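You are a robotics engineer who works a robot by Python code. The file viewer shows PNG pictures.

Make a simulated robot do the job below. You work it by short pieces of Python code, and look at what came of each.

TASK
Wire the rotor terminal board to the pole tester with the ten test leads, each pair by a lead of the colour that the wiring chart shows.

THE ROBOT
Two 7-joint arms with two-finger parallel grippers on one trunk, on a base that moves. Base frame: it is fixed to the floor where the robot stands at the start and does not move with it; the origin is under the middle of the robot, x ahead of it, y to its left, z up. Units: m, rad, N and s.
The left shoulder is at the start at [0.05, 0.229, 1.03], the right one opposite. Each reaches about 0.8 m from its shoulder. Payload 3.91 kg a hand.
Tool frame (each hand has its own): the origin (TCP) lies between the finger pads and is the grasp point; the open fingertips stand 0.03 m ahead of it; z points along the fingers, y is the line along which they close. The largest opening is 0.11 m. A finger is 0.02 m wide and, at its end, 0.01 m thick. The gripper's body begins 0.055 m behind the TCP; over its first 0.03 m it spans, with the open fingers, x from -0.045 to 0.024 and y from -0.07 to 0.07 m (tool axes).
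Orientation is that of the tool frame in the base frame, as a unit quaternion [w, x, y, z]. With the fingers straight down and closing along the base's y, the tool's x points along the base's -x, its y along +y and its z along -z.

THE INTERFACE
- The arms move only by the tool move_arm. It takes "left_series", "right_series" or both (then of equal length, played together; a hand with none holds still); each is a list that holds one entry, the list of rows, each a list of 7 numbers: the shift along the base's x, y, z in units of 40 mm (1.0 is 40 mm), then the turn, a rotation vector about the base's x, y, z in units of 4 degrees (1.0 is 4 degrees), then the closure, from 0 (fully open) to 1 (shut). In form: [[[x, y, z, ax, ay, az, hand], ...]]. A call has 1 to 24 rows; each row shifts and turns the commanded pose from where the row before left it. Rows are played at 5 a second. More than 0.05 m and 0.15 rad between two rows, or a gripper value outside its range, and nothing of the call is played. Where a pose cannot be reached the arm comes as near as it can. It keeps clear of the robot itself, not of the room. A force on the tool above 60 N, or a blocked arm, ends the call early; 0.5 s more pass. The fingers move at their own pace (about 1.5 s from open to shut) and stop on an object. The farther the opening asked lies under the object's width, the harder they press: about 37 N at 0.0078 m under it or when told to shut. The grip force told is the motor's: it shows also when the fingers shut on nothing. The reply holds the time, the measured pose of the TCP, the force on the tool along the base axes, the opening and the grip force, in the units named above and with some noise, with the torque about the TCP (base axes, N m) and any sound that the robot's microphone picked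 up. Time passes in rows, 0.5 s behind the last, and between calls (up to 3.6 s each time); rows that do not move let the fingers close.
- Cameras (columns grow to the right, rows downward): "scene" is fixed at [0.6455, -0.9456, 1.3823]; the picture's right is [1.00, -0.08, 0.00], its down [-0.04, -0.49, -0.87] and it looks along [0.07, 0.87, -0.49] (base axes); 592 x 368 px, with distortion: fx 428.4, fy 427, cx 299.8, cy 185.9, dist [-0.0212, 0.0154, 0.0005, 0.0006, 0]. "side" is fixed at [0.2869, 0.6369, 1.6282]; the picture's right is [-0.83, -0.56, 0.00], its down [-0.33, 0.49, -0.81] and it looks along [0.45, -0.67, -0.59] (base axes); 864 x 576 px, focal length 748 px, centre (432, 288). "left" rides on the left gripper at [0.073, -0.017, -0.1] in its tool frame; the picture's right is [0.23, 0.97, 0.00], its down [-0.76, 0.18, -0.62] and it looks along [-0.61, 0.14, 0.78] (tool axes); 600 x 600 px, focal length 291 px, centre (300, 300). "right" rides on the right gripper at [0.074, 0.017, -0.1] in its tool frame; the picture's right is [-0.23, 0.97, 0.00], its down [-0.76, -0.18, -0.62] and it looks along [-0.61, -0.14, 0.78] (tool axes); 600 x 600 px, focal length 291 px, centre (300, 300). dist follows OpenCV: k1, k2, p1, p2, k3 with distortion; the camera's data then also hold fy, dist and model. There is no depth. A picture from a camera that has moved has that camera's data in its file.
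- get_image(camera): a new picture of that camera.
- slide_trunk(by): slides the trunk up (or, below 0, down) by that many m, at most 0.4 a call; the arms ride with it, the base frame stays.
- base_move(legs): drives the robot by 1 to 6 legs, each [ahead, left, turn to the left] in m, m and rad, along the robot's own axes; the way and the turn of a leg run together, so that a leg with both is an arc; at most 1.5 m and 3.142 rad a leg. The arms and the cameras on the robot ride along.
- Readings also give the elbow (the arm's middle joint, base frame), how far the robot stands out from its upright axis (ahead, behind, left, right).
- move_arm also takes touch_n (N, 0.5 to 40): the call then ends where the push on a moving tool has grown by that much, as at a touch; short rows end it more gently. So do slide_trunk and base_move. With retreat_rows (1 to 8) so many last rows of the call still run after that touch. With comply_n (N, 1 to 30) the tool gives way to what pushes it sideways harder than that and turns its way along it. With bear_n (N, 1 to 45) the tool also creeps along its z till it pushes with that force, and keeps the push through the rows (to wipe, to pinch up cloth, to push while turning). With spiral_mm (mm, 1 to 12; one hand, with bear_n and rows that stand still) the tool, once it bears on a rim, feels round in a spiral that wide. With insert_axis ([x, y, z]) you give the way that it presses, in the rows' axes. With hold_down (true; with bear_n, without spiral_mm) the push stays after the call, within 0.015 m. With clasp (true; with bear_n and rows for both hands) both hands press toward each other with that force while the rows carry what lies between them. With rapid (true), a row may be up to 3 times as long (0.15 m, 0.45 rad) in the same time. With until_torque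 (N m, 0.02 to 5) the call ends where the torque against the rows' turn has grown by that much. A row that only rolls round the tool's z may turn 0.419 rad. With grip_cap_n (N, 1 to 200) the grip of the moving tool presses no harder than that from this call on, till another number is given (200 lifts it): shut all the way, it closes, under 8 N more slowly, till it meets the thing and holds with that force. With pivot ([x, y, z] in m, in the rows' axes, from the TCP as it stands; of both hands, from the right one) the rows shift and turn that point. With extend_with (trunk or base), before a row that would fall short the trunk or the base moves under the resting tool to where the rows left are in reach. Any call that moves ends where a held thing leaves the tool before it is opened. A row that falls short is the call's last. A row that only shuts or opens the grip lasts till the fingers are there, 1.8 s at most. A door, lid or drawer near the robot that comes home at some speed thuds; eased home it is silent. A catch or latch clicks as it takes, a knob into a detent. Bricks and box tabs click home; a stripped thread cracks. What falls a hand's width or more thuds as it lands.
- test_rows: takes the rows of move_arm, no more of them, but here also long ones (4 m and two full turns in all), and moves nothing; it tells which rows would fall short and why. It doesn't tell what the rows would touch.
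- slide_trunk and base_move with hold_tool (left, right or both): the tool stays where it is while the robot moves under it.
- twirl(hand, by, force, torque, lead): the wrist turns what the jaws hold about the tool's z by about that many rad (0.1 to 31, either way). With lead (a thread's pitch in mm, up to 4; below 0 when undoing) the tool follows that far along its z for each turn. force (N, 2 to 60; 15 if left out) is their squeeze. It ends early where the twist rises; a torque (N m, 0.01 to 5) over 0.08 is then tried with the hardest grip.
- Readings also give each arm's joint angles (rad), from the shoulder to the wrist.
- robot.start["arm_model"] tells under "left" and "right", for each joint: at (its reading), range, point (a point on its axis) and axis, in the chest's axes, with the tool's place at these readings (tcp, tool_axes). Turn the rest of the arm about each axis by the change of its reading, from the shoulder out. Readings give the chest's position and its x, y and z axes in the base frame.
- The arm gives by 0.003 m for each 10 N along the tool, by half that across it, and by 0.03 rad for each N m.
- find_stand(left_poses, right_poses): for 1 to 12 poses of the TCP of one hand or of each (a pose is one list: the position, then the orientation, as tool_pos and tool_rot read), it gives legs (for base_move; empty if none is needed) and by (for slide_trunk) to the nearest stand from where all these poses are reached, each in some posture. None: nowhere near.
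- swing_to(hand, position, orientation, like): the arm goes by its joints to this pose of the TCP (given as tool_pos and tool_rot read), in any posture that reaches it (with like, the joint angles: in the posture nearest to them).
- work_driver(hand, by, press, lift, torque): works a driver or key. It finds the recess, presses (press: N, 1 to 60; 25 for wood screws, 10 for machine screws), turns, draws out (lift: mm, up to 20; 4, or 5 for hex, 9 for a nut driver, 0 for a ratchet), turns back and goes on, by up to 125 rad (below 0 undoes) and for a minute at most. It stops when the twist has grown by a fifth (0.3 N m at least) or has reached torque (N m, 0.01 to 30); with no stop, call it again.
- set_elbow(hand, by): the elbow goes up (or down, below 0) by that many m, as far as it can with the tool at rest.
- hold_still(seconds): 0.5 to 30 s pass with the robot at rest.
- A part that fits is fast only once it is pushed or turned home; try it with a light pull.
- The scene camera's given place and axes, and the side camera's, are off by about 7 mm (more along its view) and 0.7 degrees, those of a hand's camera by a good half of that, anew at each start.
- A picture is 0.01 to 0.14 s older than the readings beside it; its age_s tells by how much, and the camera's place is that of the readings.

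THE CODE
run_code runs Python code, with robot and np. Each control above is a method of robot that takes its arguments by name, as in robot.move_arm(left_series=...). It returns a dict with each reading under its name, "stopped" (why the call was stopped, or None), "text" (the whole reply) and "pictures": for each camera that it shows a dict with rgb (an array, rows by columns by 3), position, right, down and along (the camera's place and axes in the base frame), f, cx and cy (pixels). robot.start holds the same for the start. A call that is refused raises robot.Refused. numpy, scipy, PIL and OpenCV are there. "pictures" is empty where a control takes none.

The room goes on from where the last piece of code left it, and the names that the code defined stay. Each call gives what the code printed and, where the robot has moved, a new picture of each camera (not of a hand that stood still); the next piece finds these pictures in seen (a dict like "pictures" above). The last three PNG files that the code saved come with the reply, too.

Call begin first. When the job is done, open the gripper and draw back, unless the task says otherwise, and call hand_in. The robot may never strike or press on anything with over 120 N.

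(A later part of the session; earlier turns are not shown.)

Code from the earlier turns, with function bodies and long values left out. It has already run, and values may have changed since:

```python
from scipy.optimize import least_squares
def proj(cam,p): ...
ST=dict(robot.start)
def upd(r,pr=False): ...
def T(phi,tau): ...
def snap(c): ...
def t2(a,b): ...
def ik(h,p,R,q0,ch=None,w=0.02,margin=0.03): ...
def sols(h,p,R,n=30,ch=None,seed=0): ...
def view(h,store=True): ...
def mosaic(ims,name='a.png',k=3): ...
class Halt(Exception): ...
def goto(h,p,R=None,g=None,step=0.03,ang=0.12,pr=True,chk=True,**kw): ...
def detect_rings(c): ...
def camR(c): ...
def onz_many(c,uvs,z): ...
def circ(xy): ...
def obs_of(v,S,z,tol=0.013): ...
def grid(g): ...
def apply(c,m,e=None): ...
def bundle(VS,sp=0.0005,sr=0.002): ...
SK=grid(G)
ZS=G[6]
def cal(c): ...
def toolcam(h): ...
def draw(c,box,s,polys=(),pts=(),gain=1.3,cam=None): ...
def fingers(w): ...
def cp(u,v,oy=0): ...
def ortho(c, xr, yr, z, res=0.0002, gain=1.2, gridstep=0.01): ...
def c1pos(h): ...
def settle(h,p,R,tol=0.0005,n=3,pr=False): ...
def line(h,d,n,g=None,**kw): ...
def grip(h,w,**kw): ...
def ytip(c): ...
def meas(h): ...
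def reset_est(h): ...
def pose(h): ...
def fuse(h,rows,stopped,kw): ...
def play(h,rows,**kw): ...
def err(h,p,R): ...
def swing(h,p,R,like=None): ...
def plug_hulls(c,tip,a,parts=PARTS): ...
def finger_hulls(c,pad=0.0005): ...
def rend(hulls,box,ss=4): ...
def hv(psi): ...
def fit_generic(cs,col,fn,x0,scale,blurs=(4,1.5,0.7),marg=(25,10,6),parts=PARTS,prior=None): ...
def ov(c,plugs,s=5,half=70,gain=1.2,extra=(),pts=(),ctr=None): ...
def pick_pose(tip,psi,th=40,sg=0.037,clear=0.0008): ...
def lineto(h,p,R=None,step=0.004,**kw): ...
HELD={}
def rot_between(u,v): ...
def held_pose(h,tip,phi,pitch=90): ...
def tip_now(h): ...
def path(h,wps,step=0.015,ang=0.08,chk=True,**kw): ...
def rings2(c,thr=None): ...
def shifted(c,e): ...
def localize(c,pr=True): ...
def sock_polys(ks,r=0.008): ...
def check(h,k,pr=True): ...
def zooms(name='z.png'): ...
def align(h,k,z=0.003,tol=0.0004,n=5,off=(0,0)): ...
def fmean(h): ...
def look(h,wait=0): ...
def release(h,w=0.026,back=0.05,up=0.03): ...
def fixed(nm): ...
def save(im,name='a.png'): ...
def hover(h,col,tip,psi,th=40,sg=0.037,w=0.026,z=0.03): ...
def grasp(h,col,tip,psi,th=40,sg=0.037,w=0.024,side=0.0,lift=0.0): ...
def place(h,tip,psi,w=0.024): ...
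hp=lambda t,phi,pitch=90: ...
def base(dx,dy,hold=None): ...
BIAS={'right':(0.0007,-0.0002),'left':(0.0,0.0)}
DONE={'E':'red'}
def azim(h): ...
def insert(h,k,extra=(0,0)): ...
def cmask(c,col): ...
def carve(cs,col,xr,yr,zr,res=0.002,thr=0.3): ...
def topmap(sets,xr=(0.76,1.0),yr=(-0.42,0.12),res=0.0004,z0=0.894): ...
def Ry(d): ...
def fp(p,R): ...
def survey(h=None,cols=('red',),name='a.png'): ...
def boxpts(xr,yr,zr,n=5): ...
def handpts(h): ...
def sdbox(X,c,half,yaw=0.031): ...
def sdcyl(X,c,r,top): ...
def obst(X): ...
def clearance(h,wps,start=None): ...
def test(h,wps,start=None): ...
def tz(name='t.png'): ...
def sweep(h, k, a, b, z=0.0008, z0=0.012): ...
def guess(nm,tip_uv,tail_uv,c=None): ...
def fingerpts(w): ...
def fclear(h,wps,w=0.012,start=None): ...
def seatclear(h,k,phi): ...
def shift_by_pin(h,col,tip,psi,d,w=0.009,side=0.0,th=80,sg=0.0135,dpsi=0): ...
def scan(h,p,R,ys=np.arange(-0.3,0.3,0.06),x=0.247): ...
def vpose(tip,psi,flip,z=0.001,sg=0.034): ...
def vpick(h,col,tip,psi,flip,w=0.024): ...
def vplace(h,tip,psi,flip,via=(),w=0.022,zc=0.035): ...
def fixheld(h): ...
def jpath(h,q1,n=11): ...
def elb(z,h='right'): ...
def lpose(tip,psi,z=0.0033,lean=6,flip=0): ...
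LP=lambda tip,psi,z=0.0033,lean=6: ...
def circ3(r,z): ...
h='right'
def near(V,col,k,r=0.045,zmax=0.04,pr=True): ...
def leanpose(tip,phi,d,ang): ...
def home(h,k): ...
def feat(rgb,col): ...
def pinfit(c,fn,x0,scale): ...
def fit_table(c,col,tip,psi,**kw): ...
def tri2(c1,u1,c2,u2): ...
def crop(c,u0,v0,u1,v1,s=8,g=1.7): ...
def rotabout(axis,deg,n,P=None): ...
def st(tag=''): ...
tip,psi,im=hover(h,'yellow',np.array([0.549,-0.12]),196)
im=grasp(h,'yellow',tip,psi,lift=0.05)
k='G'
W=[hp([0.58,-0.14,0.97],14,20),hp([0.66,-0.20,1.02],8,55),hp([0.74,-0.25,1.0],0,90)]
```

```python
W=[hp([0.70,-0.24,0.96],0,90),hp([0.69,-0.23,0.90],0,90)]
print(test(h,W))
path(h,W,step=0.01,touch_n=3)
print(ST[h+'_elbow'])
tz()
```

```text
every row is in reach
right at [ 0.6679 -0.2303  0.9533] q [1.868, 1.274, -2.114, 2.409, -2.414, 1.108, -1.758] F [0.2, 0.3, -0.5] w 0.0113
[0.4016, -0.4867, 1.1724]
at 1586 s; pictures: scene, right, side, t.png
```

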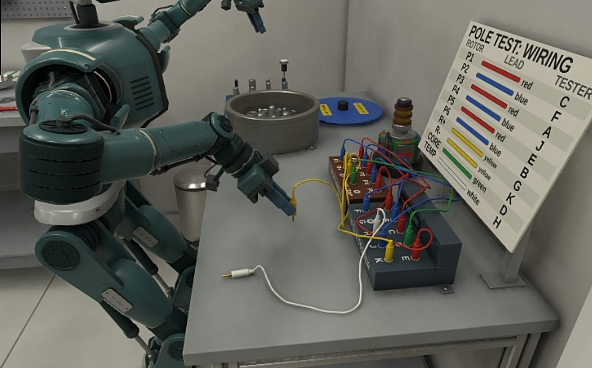

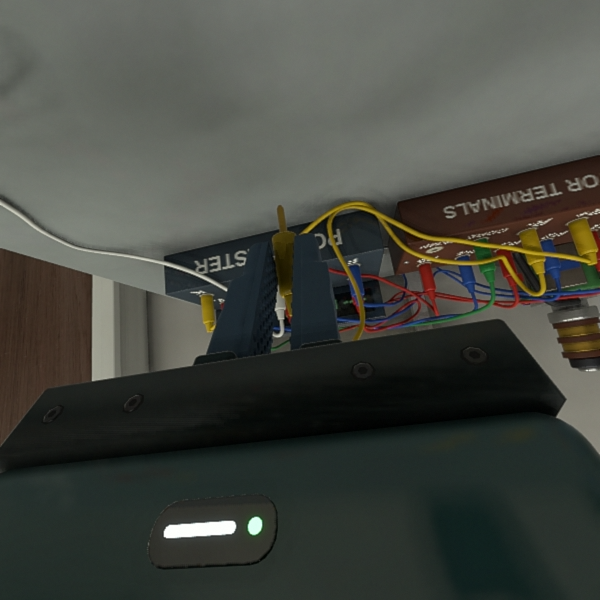

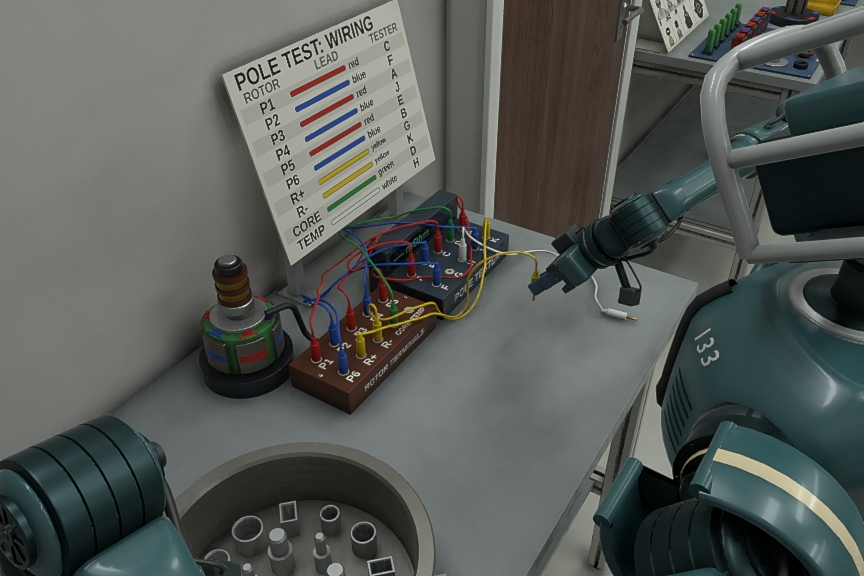

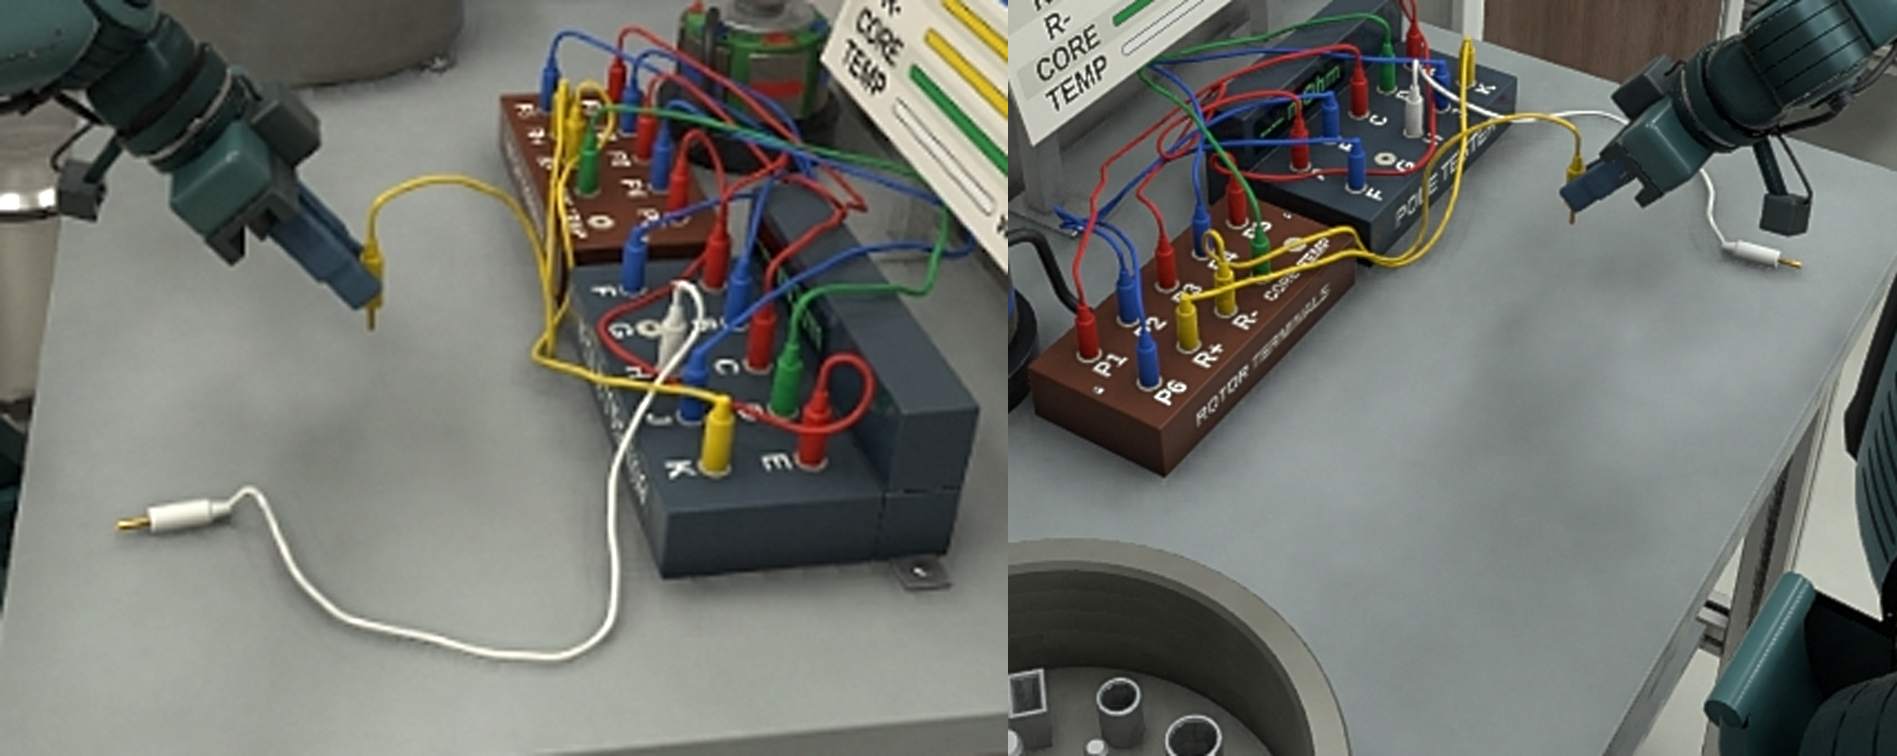

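```python
W=[hp([0.73,-0.25,0.925],0,90),hp([0.79,-0.25,0.93],0,90)]
path(h,W,step=0.008,touch_n=3); zooms('z0.png')
W=[hp([0.82,-0.235,0.93],0,90),hp(SK['G']+[0,0,0.025],0,90)]
path(h,W,step=0.008,touch_n=3)
path(h,[hp(SK[k]+[0,0,0.012],0)],step=0.006,touch_n=4)
c,t,a,im=check(h,k); save(im); print(ST[h+'_elbow'])
zooms('z1.png')
```

```text
right at [ 0.7686 -0.2503  0.9834] q [1.901, 1.114, -2.047, 2.037, -2.168, 0.969, -1.984] F [-0.2, 0.7, -0.1] w 0.0113
right at [ 0.8273 -0.2318  0.9727] q [1.881, 0.916, -2.072, 1.798, -2.093, 0.881, -2.0] F [-0.1, 0.5, -0.8] w 0.0113
right at [ 0.8275 -0.2325  0.9593] q [1.85, 0.915, -2.077, 1.792, -2.129, 0.862, -1.977] F [-0.3, 0.9, -0.2] w 0.0113
loc ['G'] d mm [-0.1 -0.6 -0.1] deg [-0.01  0.   -0.  ] rms px 0.01
tip-socket mm [-0.  -0.9 12. ] axis [-0.  0. -1.] F [-0.3, 0.9, -0.2] w 0.0113
[0.4962, -0.4283, 1.1947]
at 1595 s; pictures: scene, right, side, z0.png, a.png, z1.png
```

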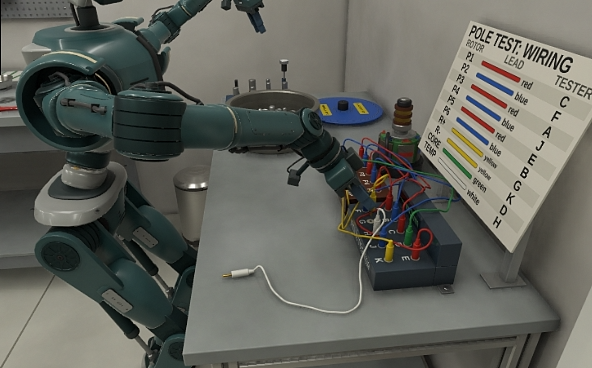

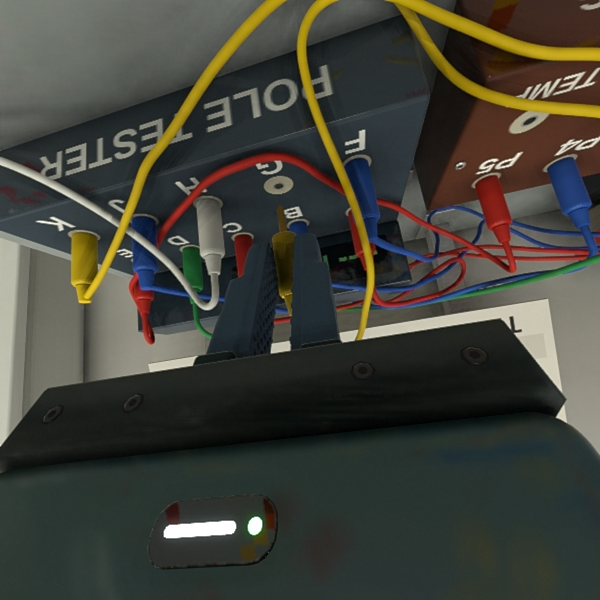

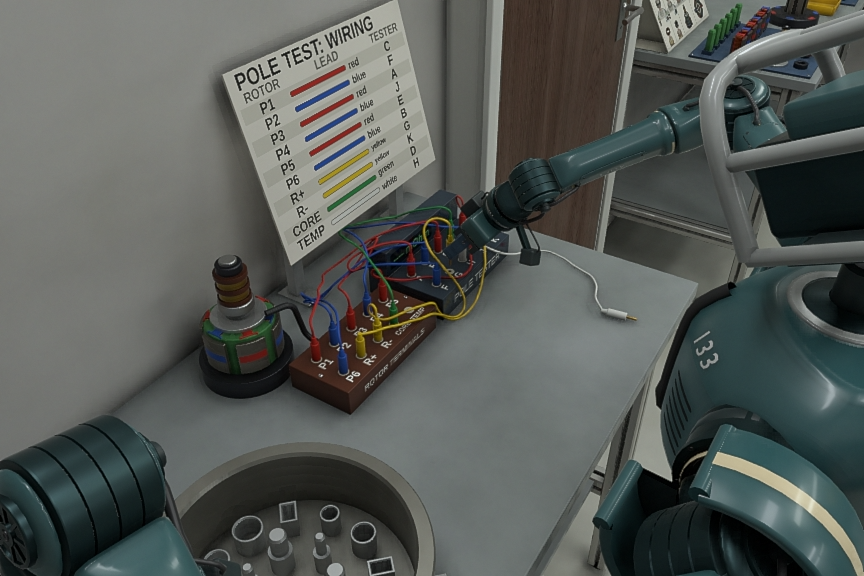

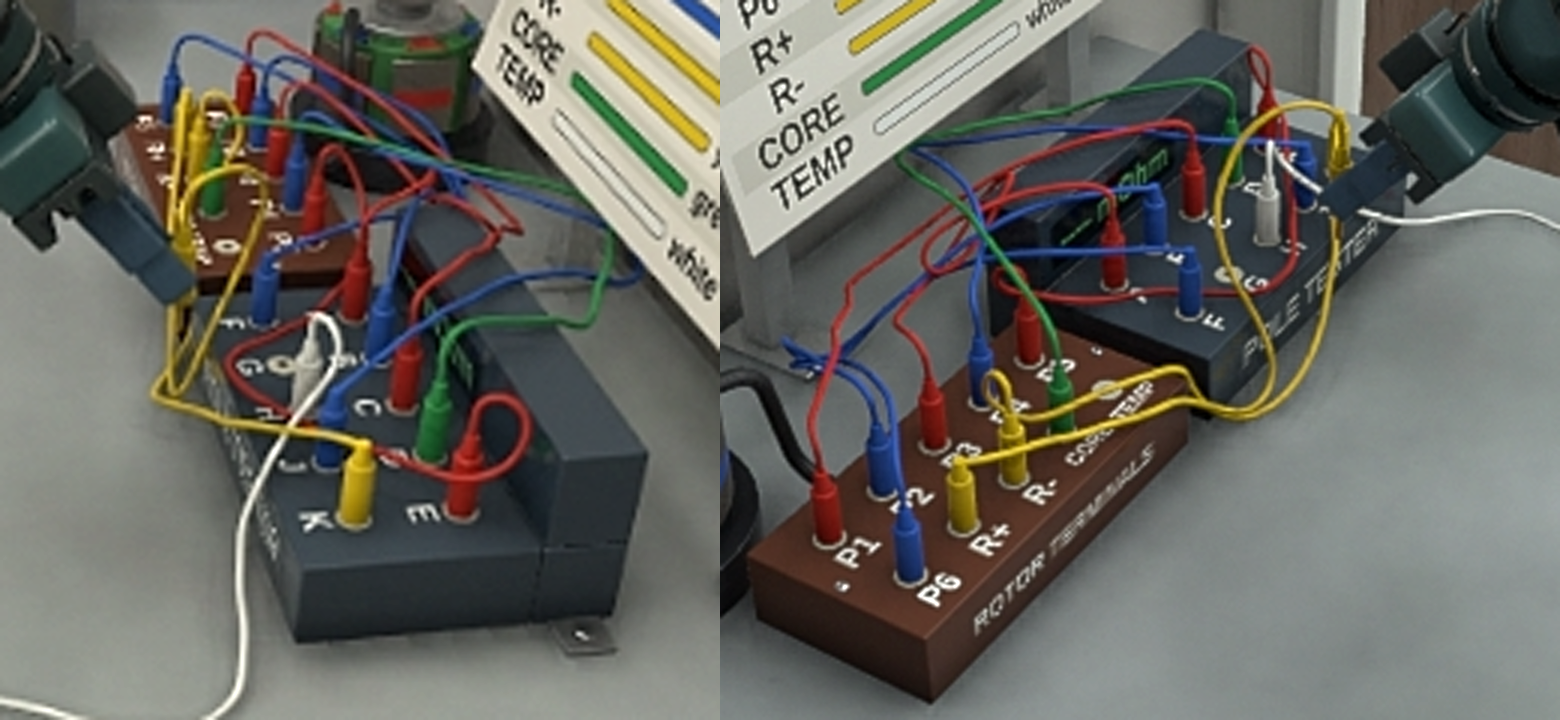

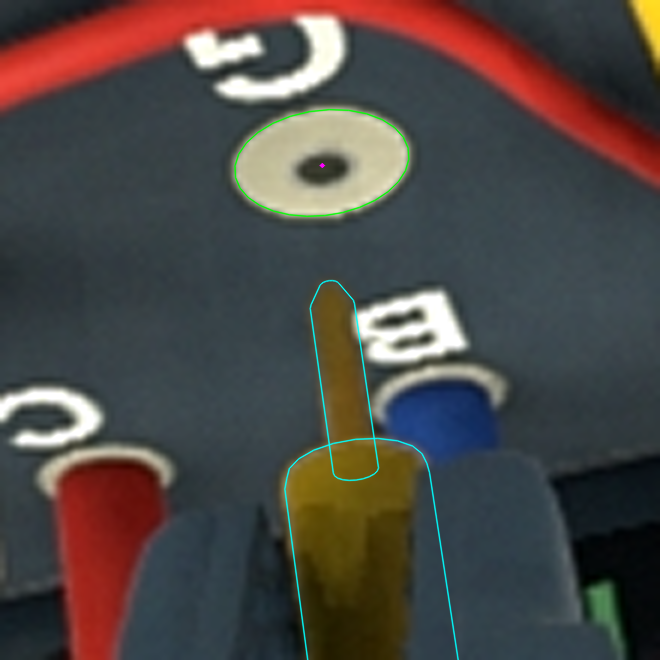

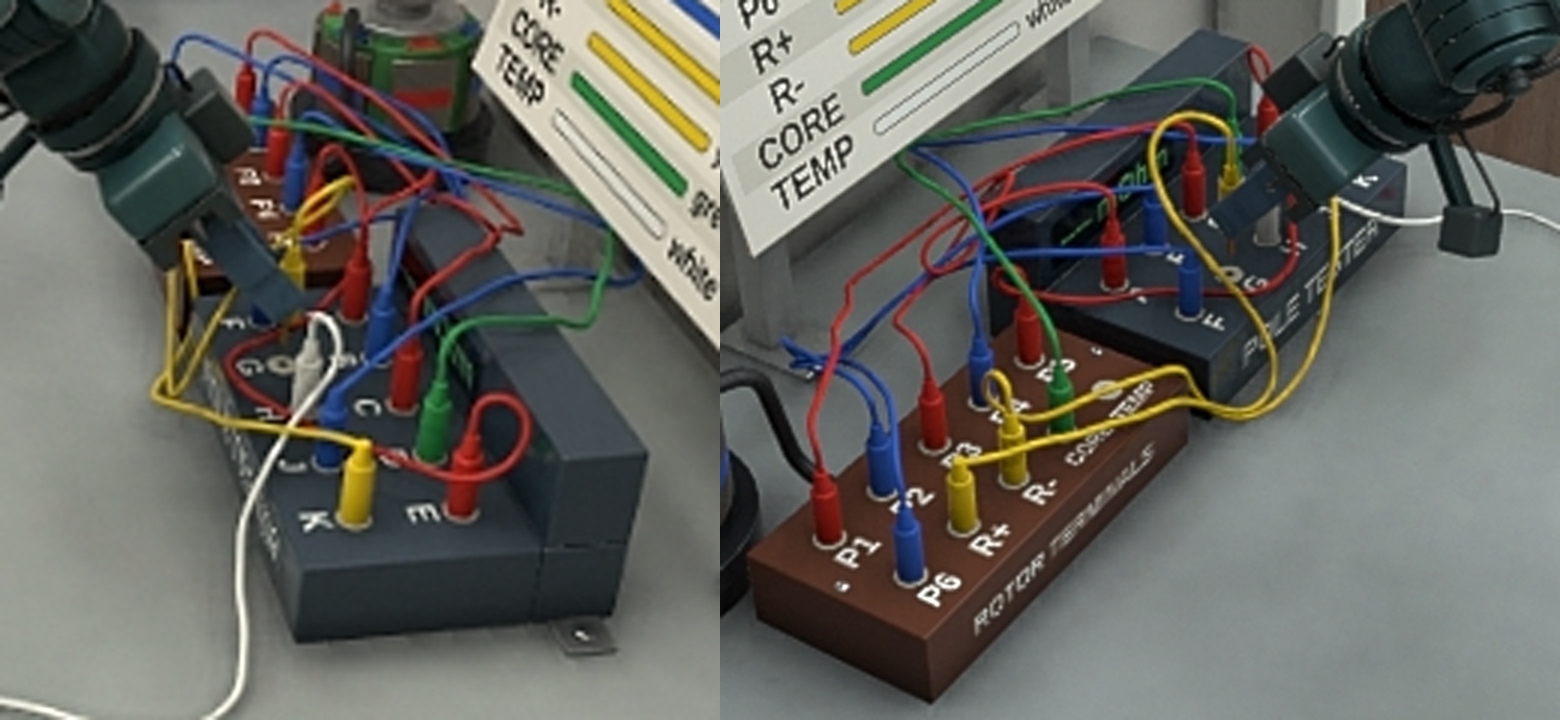

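```python
from scipy.ndimage import map_coordinates
def ringfit(c,k,t=None,a=None):
    P=sock_polys([k])[0]; P=np.array(P[0] if isinstance(P,tuple) else P); rr=np.linalg.norm(P[0,:2]-SK[k][:2]) if P.shape[1]==3 else None
    return P,rr
print(ringfit(c,k)[1])
```

```text
0.008000000000000007
at 1595 s; pictures: none, as the robot has not moved
```

```python
def ringloc(c,k,pr=False):
    g=c['rgb'].astype(float).mean(2); H=HELD[h]
    an=np.linspace(0,2*np.pi,72,endpoint=False); D=np.c_[np.cos(an),np.sin(an),0*an]
    t=c['tp']+c['tR']@H['tip']; a=c['tR']@H['a']; u0=proj(c,t); u1=proj(c,t-0.018*a); e=(u1-u0)/np.linalg.norm(u1-u0); nrm=np.array([-e[1],e[0]])
    off=np.zeros(2)
    for it in range(3):
        E=proj(c,SK[k]+0.008*D)+off; Tn=np.roll(E,-1,0)-np.roll(E,1,0); N=np.c_[Tn[:,1],-Tn[:,0]]; N/=np.linalg.norm(N,axis=1)[:,None]
        N*=np.sign(((E-E.mean(0))*N).sum(1))[:,None]
        s=np.arange(-2.5,2.51,0.25); A=[];b=[]
        for p_,n_ in zip(E,N):
            if abs((p_-u0)@nrm)<6.5 and (p_-u0)@e>-4: continue
            v=map_coordinates(g,[p_[1]+s*n_[1],p_[0]+s*n_[0]],order=1); d=-np.gradient(v)
            if v[:3].mean()-v[-3:].mean()<25: continue
            w=np.clip(d,0,None)**2; A.append(n_); b.append((w*s).sum()/w.sum())
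        A=np.array(A); b=np.array(b)
        sol=least_squares(lambda x:np.r_[A@x[:2]+x[2]-b,x[2]*2],np.zeros(3),loss='soft_l1',f_scale=0.3); off=off+sol.x[:2]
    U=proj(c,SK[k])+off
    f=lambda e: np.r_[((proj(shifted(c,e),SK[k])-U)/0.1).ravel(),e/np.r_[0.0012,0.0012,0.0006,[0.002]*3]]
    s=least_squares(f,np.zeros(6),x_scale=0.001)
    if pr: print('ring px',off.round(2),'n',len(b),'d mm',(s.x[:3]*1000).round(2))
    return shifted(c,s.x)
def check2(h,k,pr=True):
    c=ringloc(look(h,0.5),k,pr); H=HELD[h]; t=c['tp']+c['tR']@H['tip']; a=c['tR']@H['a']
    if pr: print('tip-socket mm',((t-SK[k])*1000).round(2),'F',ST[h+'_mean force'] if h+'_mean force' in ST else ST[h+'_force'],'w',ST[h+'_gripper_width'])
    return c,t,a,ov(c,[(t,a)],s=8,half=36,gain=1.6,extra=sock_polys([k]),pts=[(SK[k],(255,0,255))],ctr=t+[0,0,0.002])
def align2(h,k,off,z=0.002,tol=0.0003,n=6):
    tg=SK[k]+[off[0],off[1],z]
    for i in range(n):
        c,t,a,im=check2(h,k); d=tg-t
        if np.abs(d[:2]).max()<tol and abs(d[2])<0.001: break
        if np.linalg.norm(d)>0.02: raise Halt('far off')
        line(h,d*(1 if i==0 else 0.8),max(1,int(np.linalg.norm(d)/0.003)))
    else: c,t,a,im=check2(h,k)
    return c,t,a,im
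c,t,a,im=align2(h,k,(0.0007,0.0)); save(im,'c.png')
```

```text
ring px [ 1.17 -0.01] n 72 d mm [-0.19 -0.6  -0.03]
tip-socket mm [-0.1  -0.96 12.05] F [0.15, 0.02, 0.04] w 0.0113
ring px [ 0.7  -1.67] n 61 d mm [ 0.8  -0.64  0.37]
tip-socket mm [1.88 0.28 2.68] F [0.01, 0.01, 0.04] w 0.0113
ring px [ 0.38 -0.38] n 61 d mm [ 0.15 -0.26  0.08]
tip-socket mm [0.32 0.32 1.93] F [0.06, 0.08, -0.03] w 0.0113
ring px [-0.21 -0.01] n 61 d mm [0.04 0.11 0.01]
tip-socket mm [0.49 0.39 1.94] F [0.1, 0.09, 0.57] w 0.0113
ring px [-0.69  0.35] n 61 d mm [-0.08  0.41 -0.06]
tip-socket mm [0.48 0.41 1.94] F [0.19, 0.11, -0.49] w 0.0113
ring px [1.04 2.02] n 61 d mm [-1.28 -0.19 -0.52]
tip-socket mm [-0.69 -0.48  1.51] F [0.45, -0.29, -0.27] w 0.0113
ring px [1.58 0.48] n 61 d mm [-0.52 -0.71 -0.16]
tip-socket mm [ 1.23 -0.69  2.06] F [-0.29, 0.3, -0.09] w 0.0113
at 1601 s; pictures: scene, right, side, c.png
```

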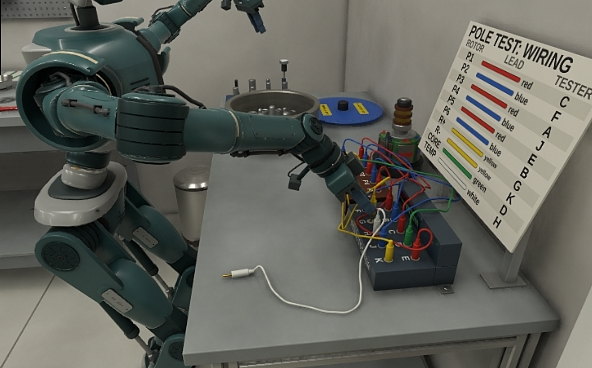

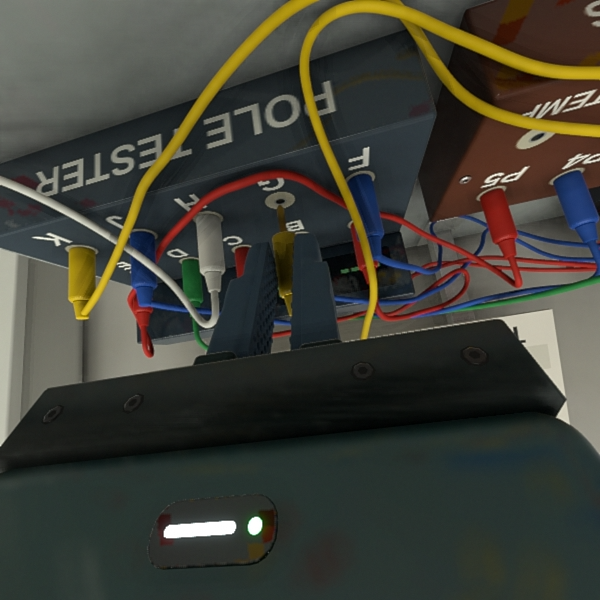

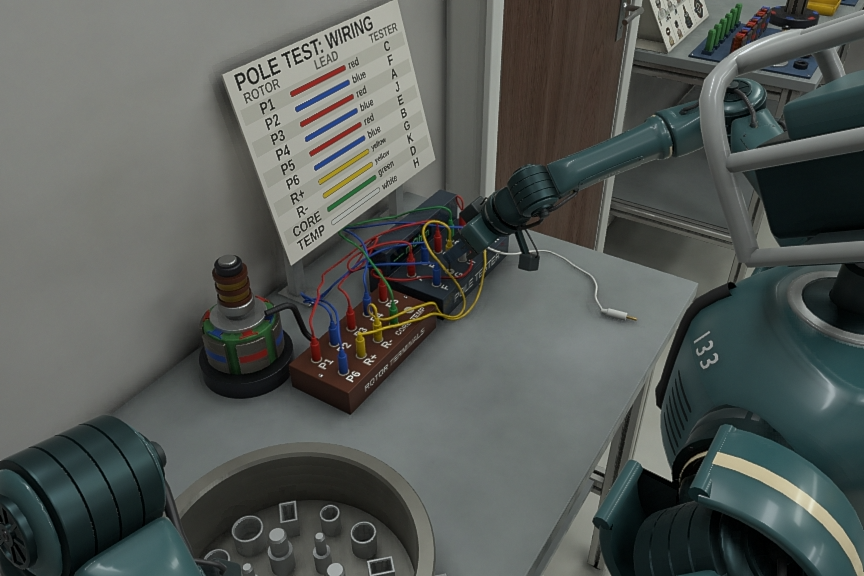

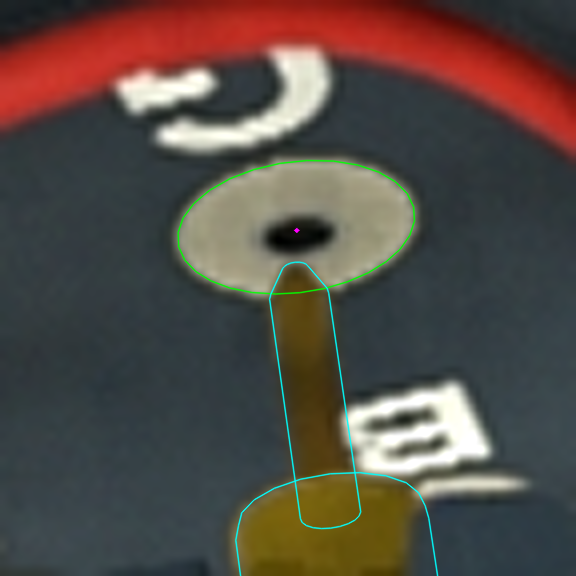

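```python
def MF(): 
    upd(robot.hold_still(seconds=0.5)); return np.array(ST[h+'_mean force'])
def creep(h,k,zmin,nmax=12,first=(0,0),fmax=6.5):
    corr=np.array(first,float); ims=[]; snapped=False
    for i in range(nmax):
        r=line(h,[corr[0],corr[1],-0.001],2); snapped|='snap' in r['text']
        c,t,a,im=check2(h,k,False); F=np.array(ST[h+'_mean force']); ims.append(im)
        print(i,((t-SK[k])*1000).round(1),F.round(1))
        corr=np.where(np.abs(F[:2])>0.7,np.clip(F[:2]*0.00035,-0.0008,0.0008),0)
        if t[2]-ZS<zmin or F[2]>fmax: break
    save(np.hstack(ims[-3:]),'c.png'); return snapped
creep(h,k,-0.0075,first=(-0.0003,0.0006))
```

```text
0 [1.9 0.3 1.6] [ 0.  -0.2 -0.3]
1 [1.3 0.3 0.4] [-0.3  0.   0. ]
2 [ 1.3  0.4 -0.7] [-0.2  0.2  0.1]
3 [ 1.5 -0.4 -1.5] [-0.2  0.3  1. ]
4 [ 0.2  0.  -3.3] [-1.2  0.4 -0.1]
5 [-0.6  0.2 -4.3] [-0.2 -0.2  1.4]
6 [ 0.2  0.1 -4.8] [ 0.3 -0.1  1.3]
7 [ 0.5  0.  -6. ] [-0.  -0.3  2.7]
8 [ 0.6 -0.  -6.5] [-2.4 -0.4  3.2]
9 [ 0.5  0.  -6.5] [-0.3 -0.8  3.4]
10 [-0.2  0.1 -8.5] [-0.2 -0.2  2.3]
at 1614 s; pictures: scene, right, side, c.png
```

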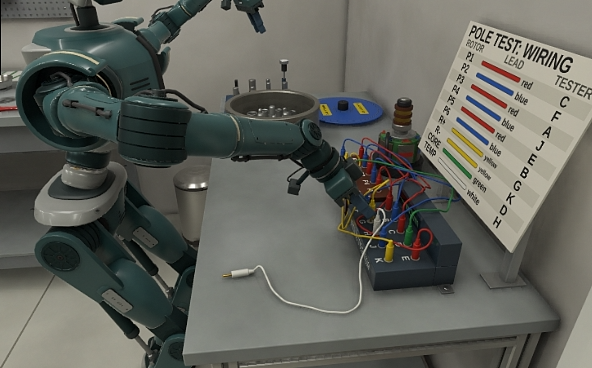

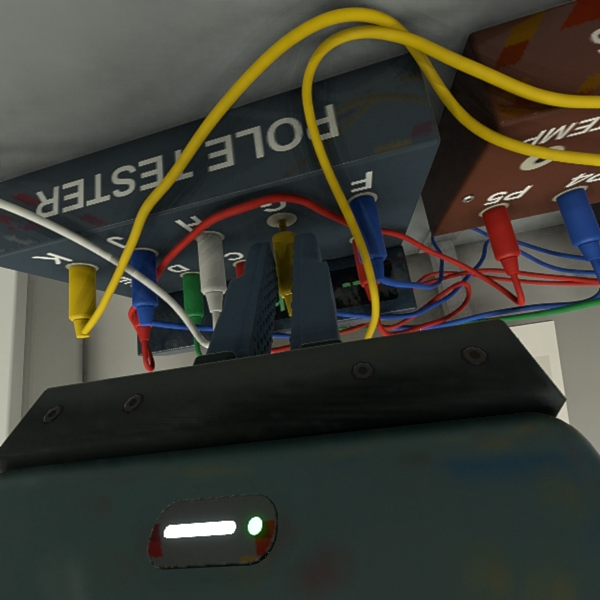

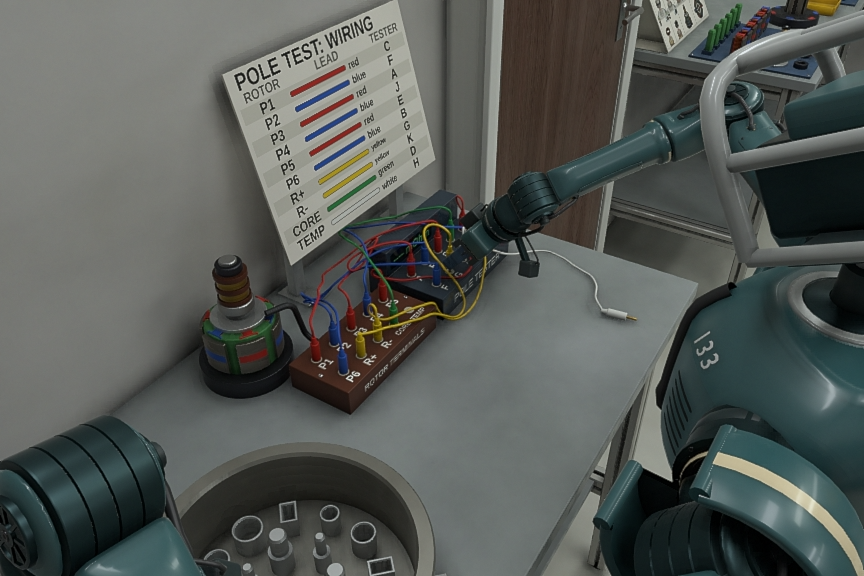

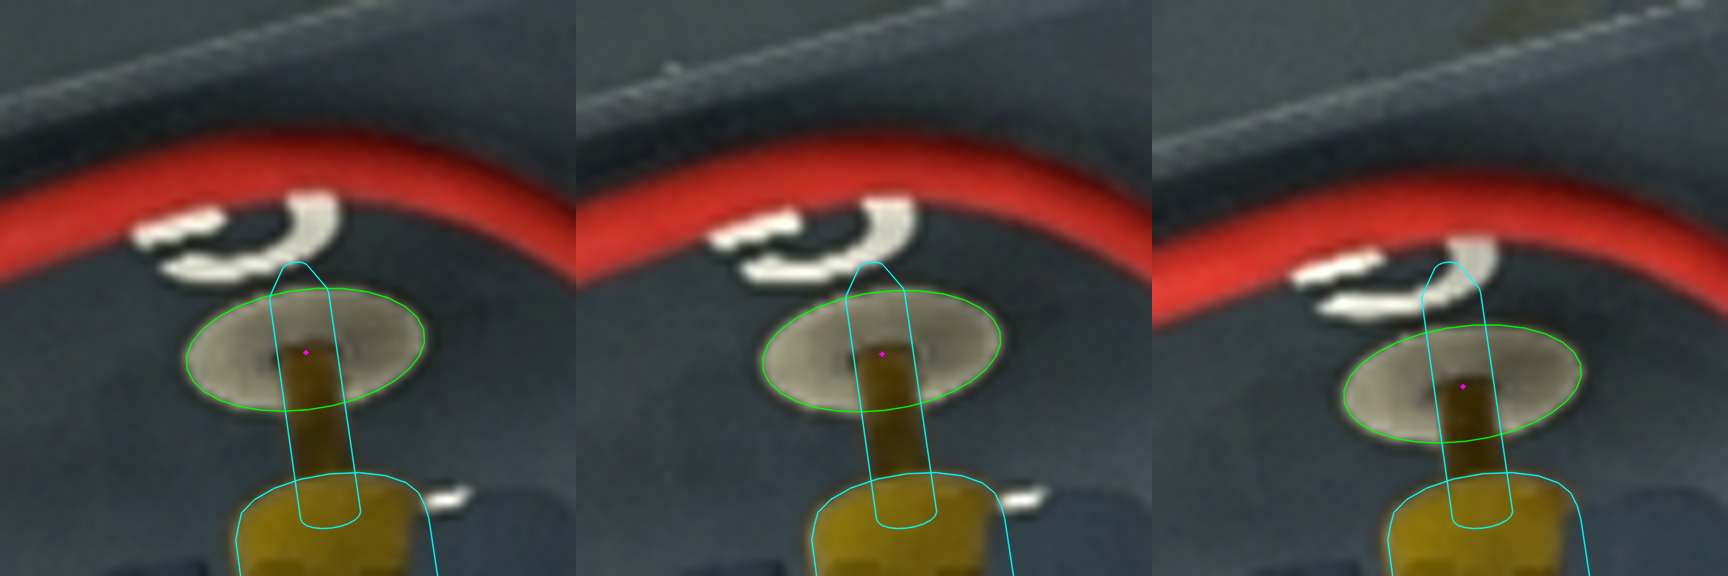

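```python
def home2(h,k,dz=0.0015,nmax=18):
    snapped=False; corr=np.zeros(2); H=HELD[h]
    for i in range(nmax):
        r=line(h,[corr[0],corr[1],-dz],2); snapped|='snap' in r['text']
        F=MF(); p,R=meas(h); t=p+R@H['tip']; print(i,((t-SK[k])*1000).round(1),F.round(1))
        corr=np.where(np.abs(F[:2])>1.0,np.clip(F[:2]*0.0003,-0.0008,0.0008),0)
        if F[2]>14 or np.linalg.norm(F[:2])>7: break
    c,t,a,im3=check(h,k,False); d=t-SK[k]
    print('  end',(d*1000).round(1),'F',F,'snap',snapped,'steps',i+1); save(im3,'i.png')
    if not snapped or abs(d[2]+0.018)>0.0012: raise Halt('not seated?')
    DONE[k]=HELD[h]['col']
home2(h,k)
```

```text
0 [ 0.6  0.1 -9.8] [ 0.  -0.4  2.2]
1 [  1.2   0.1 -11. ] [-0.4  0.1  3. ]
2 [  0.8  -0.7 -12.2] [-0.7 -0.3  5.2]
3 [  0.4  -0.6 -14.4] [-1.3  0.   7.2]
4 [  0.4  -0.5 -14.6] [-1.5 -0.9  7.6]
5 [  1.   -0.7 -14.7] [-1.2 -1.1  8.9]
6 [ -0.3   0.7 -14.7] [-1.4 -0.  11.2]
   >> heard: snap
7 [  1.7  -0.1 -18.7] [0.8 0.4 8.2]
8 [ -0.1   0.4 -17.1] [ 0.6 -0.8  8.1]
9 [ -0.2   0.4 -17.2] [ 0.  -2.  12.4]
10 [ -0.2   0.5 -17.2] [-0.1 -0.5 13.6]
11 [ -0.1   0.5 -17.2] [-0.9 -1.3 16.3]
  end [ -0.1   0.5 -17.2] F [-0.92 -1.29 16.32] snap True steps 12
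at 1627 s; pictures: scene, right, side, i.png
```

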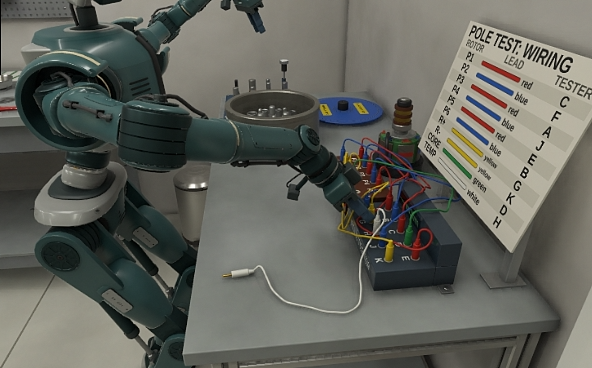

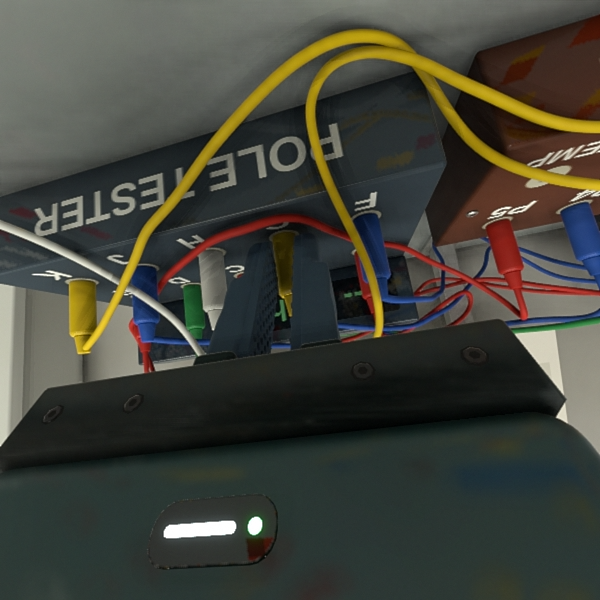

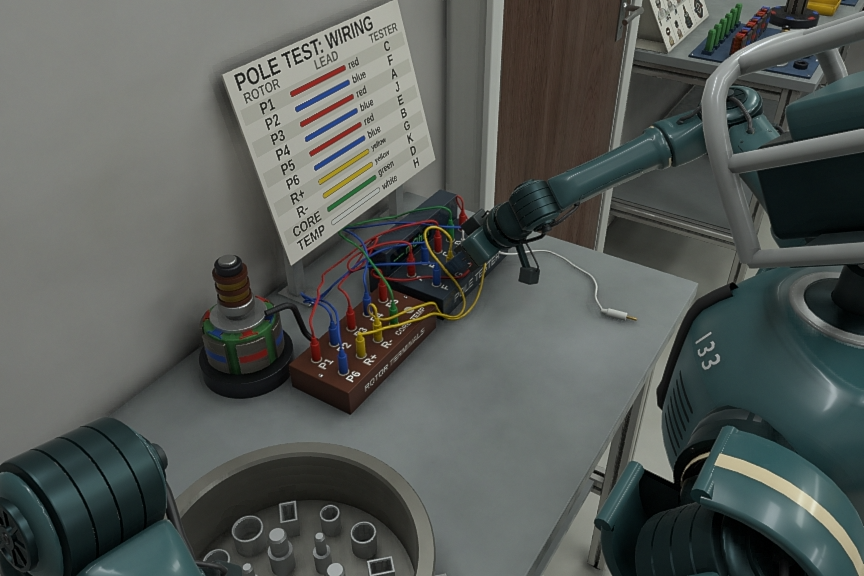

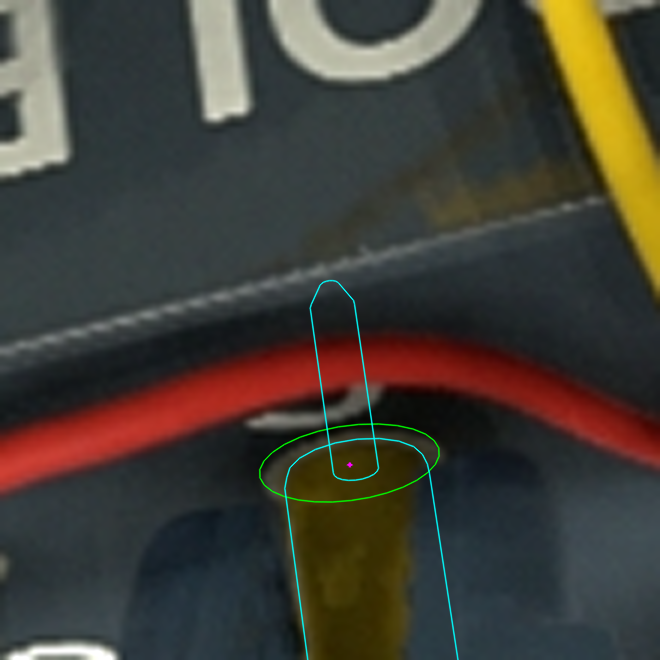

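```python
release(h,w=0.022,up=0.05)
print(pose(h)[0])
c=look(h,0.5); save(crop(c,150,40,600,260,3,1.4),'c.png')
tz()
```

```text
unloaded [2.5, 3.4, 2.2]
[ 0.7938 -0.2336  1.0169]
at 1634 s; pictures: scene, right, side, c.png, t.png
```

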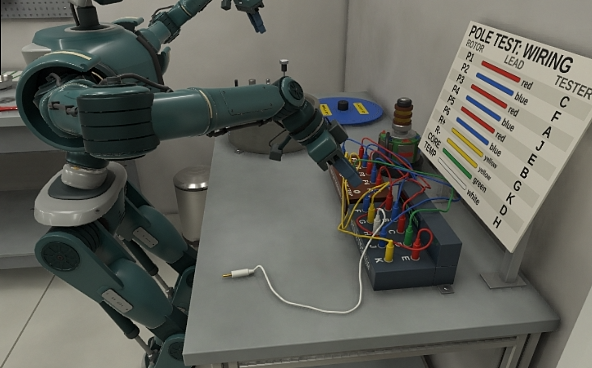

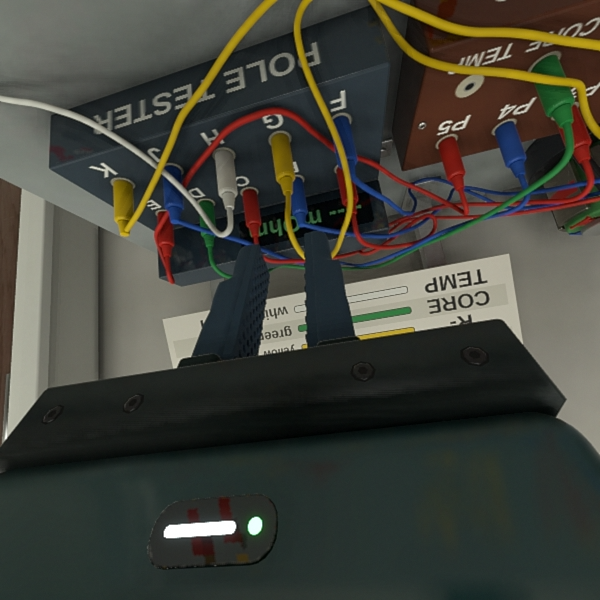

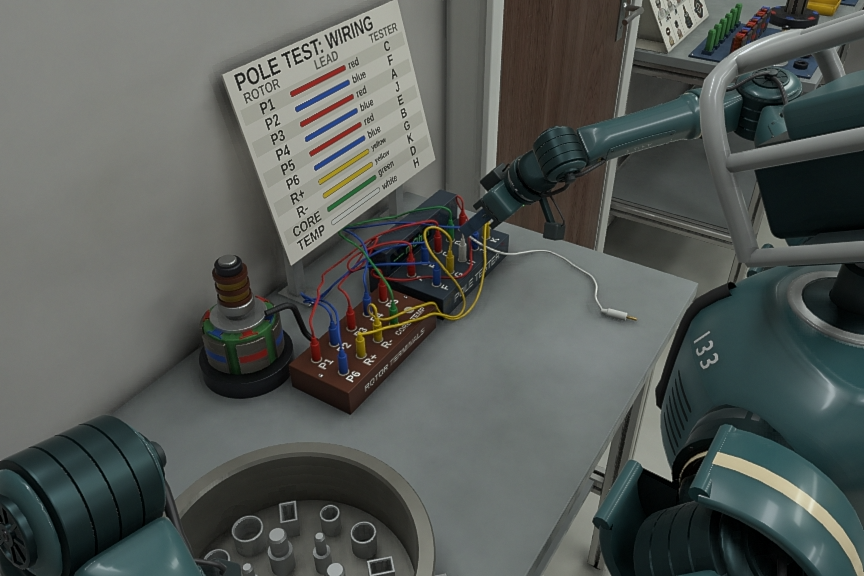

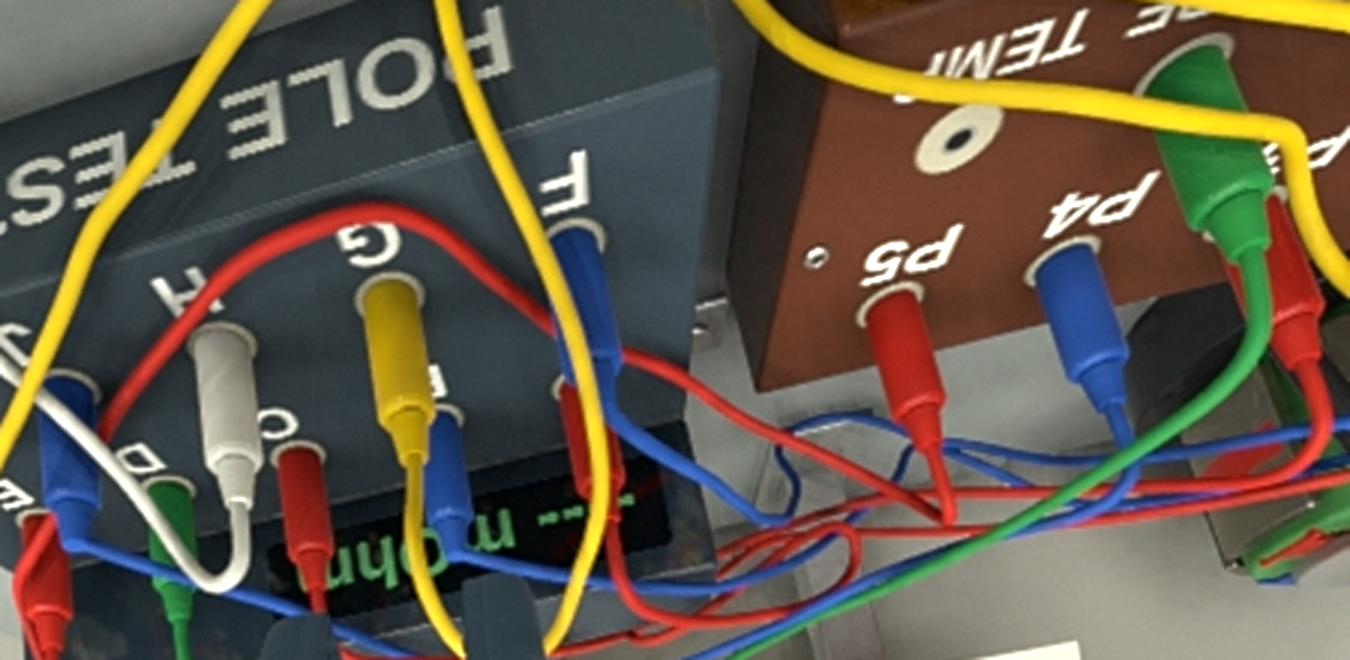

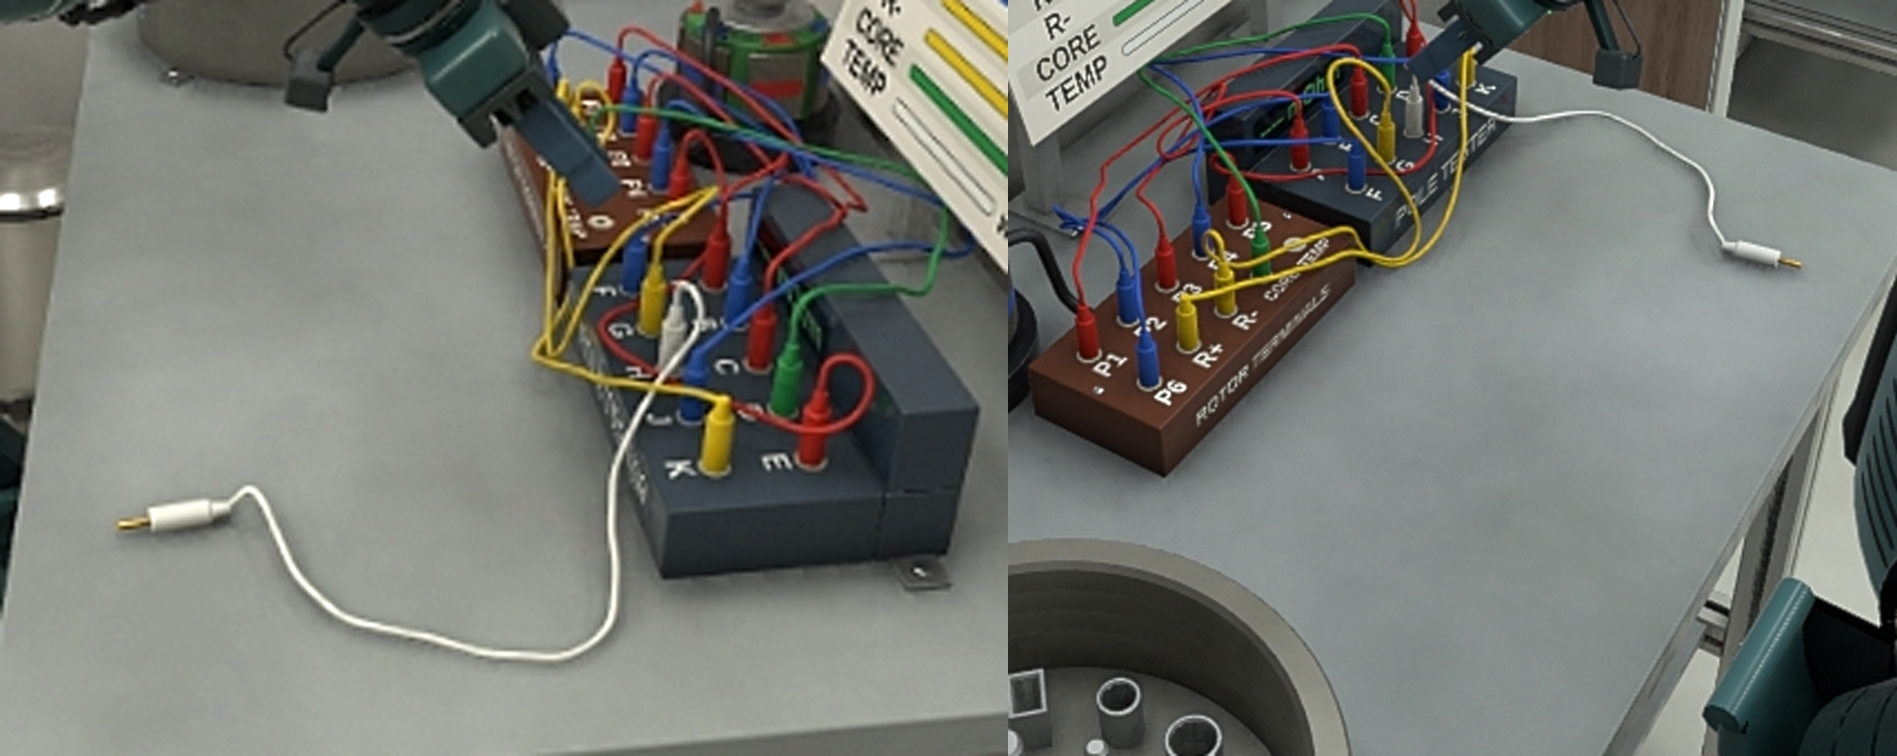

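```python
path(h,[(np.array([0.75,-0.20,1.04]),pose(h)[1])])
V=[localize(look(h,0.5))[0],fixed('scene'),fixed('side')]
X=near(V,'yellow','TEMP',zmax=0.06)
g=guess('side',(637,319),(602,311)); tip,psi=g[0],g[1]
p,R=pick_pose(tip,psi); print(p)
path(h,[(np.array([0.74,-0.32,1.05]),pose(h)[1])])
base(0,-0.135,hold='right')
W=[(np.array([0.66,-0.32,1.04]),T(10,0)),(p+[0,0,0.09],R)]
print(test(h,W), ST[h+'_elbow'])
```

```text
right at [ 0.7505 -0.2     1.0401] q [2.032, 1.016, -1.986, 2.117, -2.035, 1.127, -1.908] F [-0.2, -0.3, 0.3] w 0.0213
no rings
   [-29. -36.   2.] 37 [8. 1. 4.]
   [-29. -29.   6.] 275 [18.  1. 15.]
   [-28. -21.  12.] 241 [21.  1. 22.]
   [-31. -12.  18.] 243 [19.  1. 28.]
   [-32.  -4.  18.] 389 [21.  1. 31.]
   [-31.   4.  21.] 460 [21.  1. 37.]
   [-29.  12.  21.] 478 [22.  1. 34.]
   [-26.  19.  18.] 458 [23.  1. 38.]
   [-24.  28.  19.] 470 [25.  1. 40.]
   [-19.  36.  19.] 544 [26.  1. 39.]
   [-17.  44.  20.] 653 [28.  1. 39.]
   [-13.  51.  18.] 582 [26.  1. 38.]
   [-15.  59.  16.] 485 [47.  1. 46.]
TEMP gap to cable surface mm 21.0
guess [ 0.5477 -0.3325  0.8558] -167.9984867795887 0.05745856767142403
[ 0.6001 -0.3214  0.8772]
right at [ 0.7397 -0.3199  1.0491] q [2.066, 1.368, -1.965, 2.066, -1.918, 1.077, -2.349] F [0.0, -0.1, -0.6] w 0.0213
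base [0.248, -0.101, 0.006] chest [0.248, -0.0969, 1.1502] R [ 0.7417 -0.3144  1.0479] L [0.6236 0.453  1.1674] None
every row is in reach [0.4702, -0.5764, 1.2302]
at 1641 s; pictures: scene, right, left, side
```

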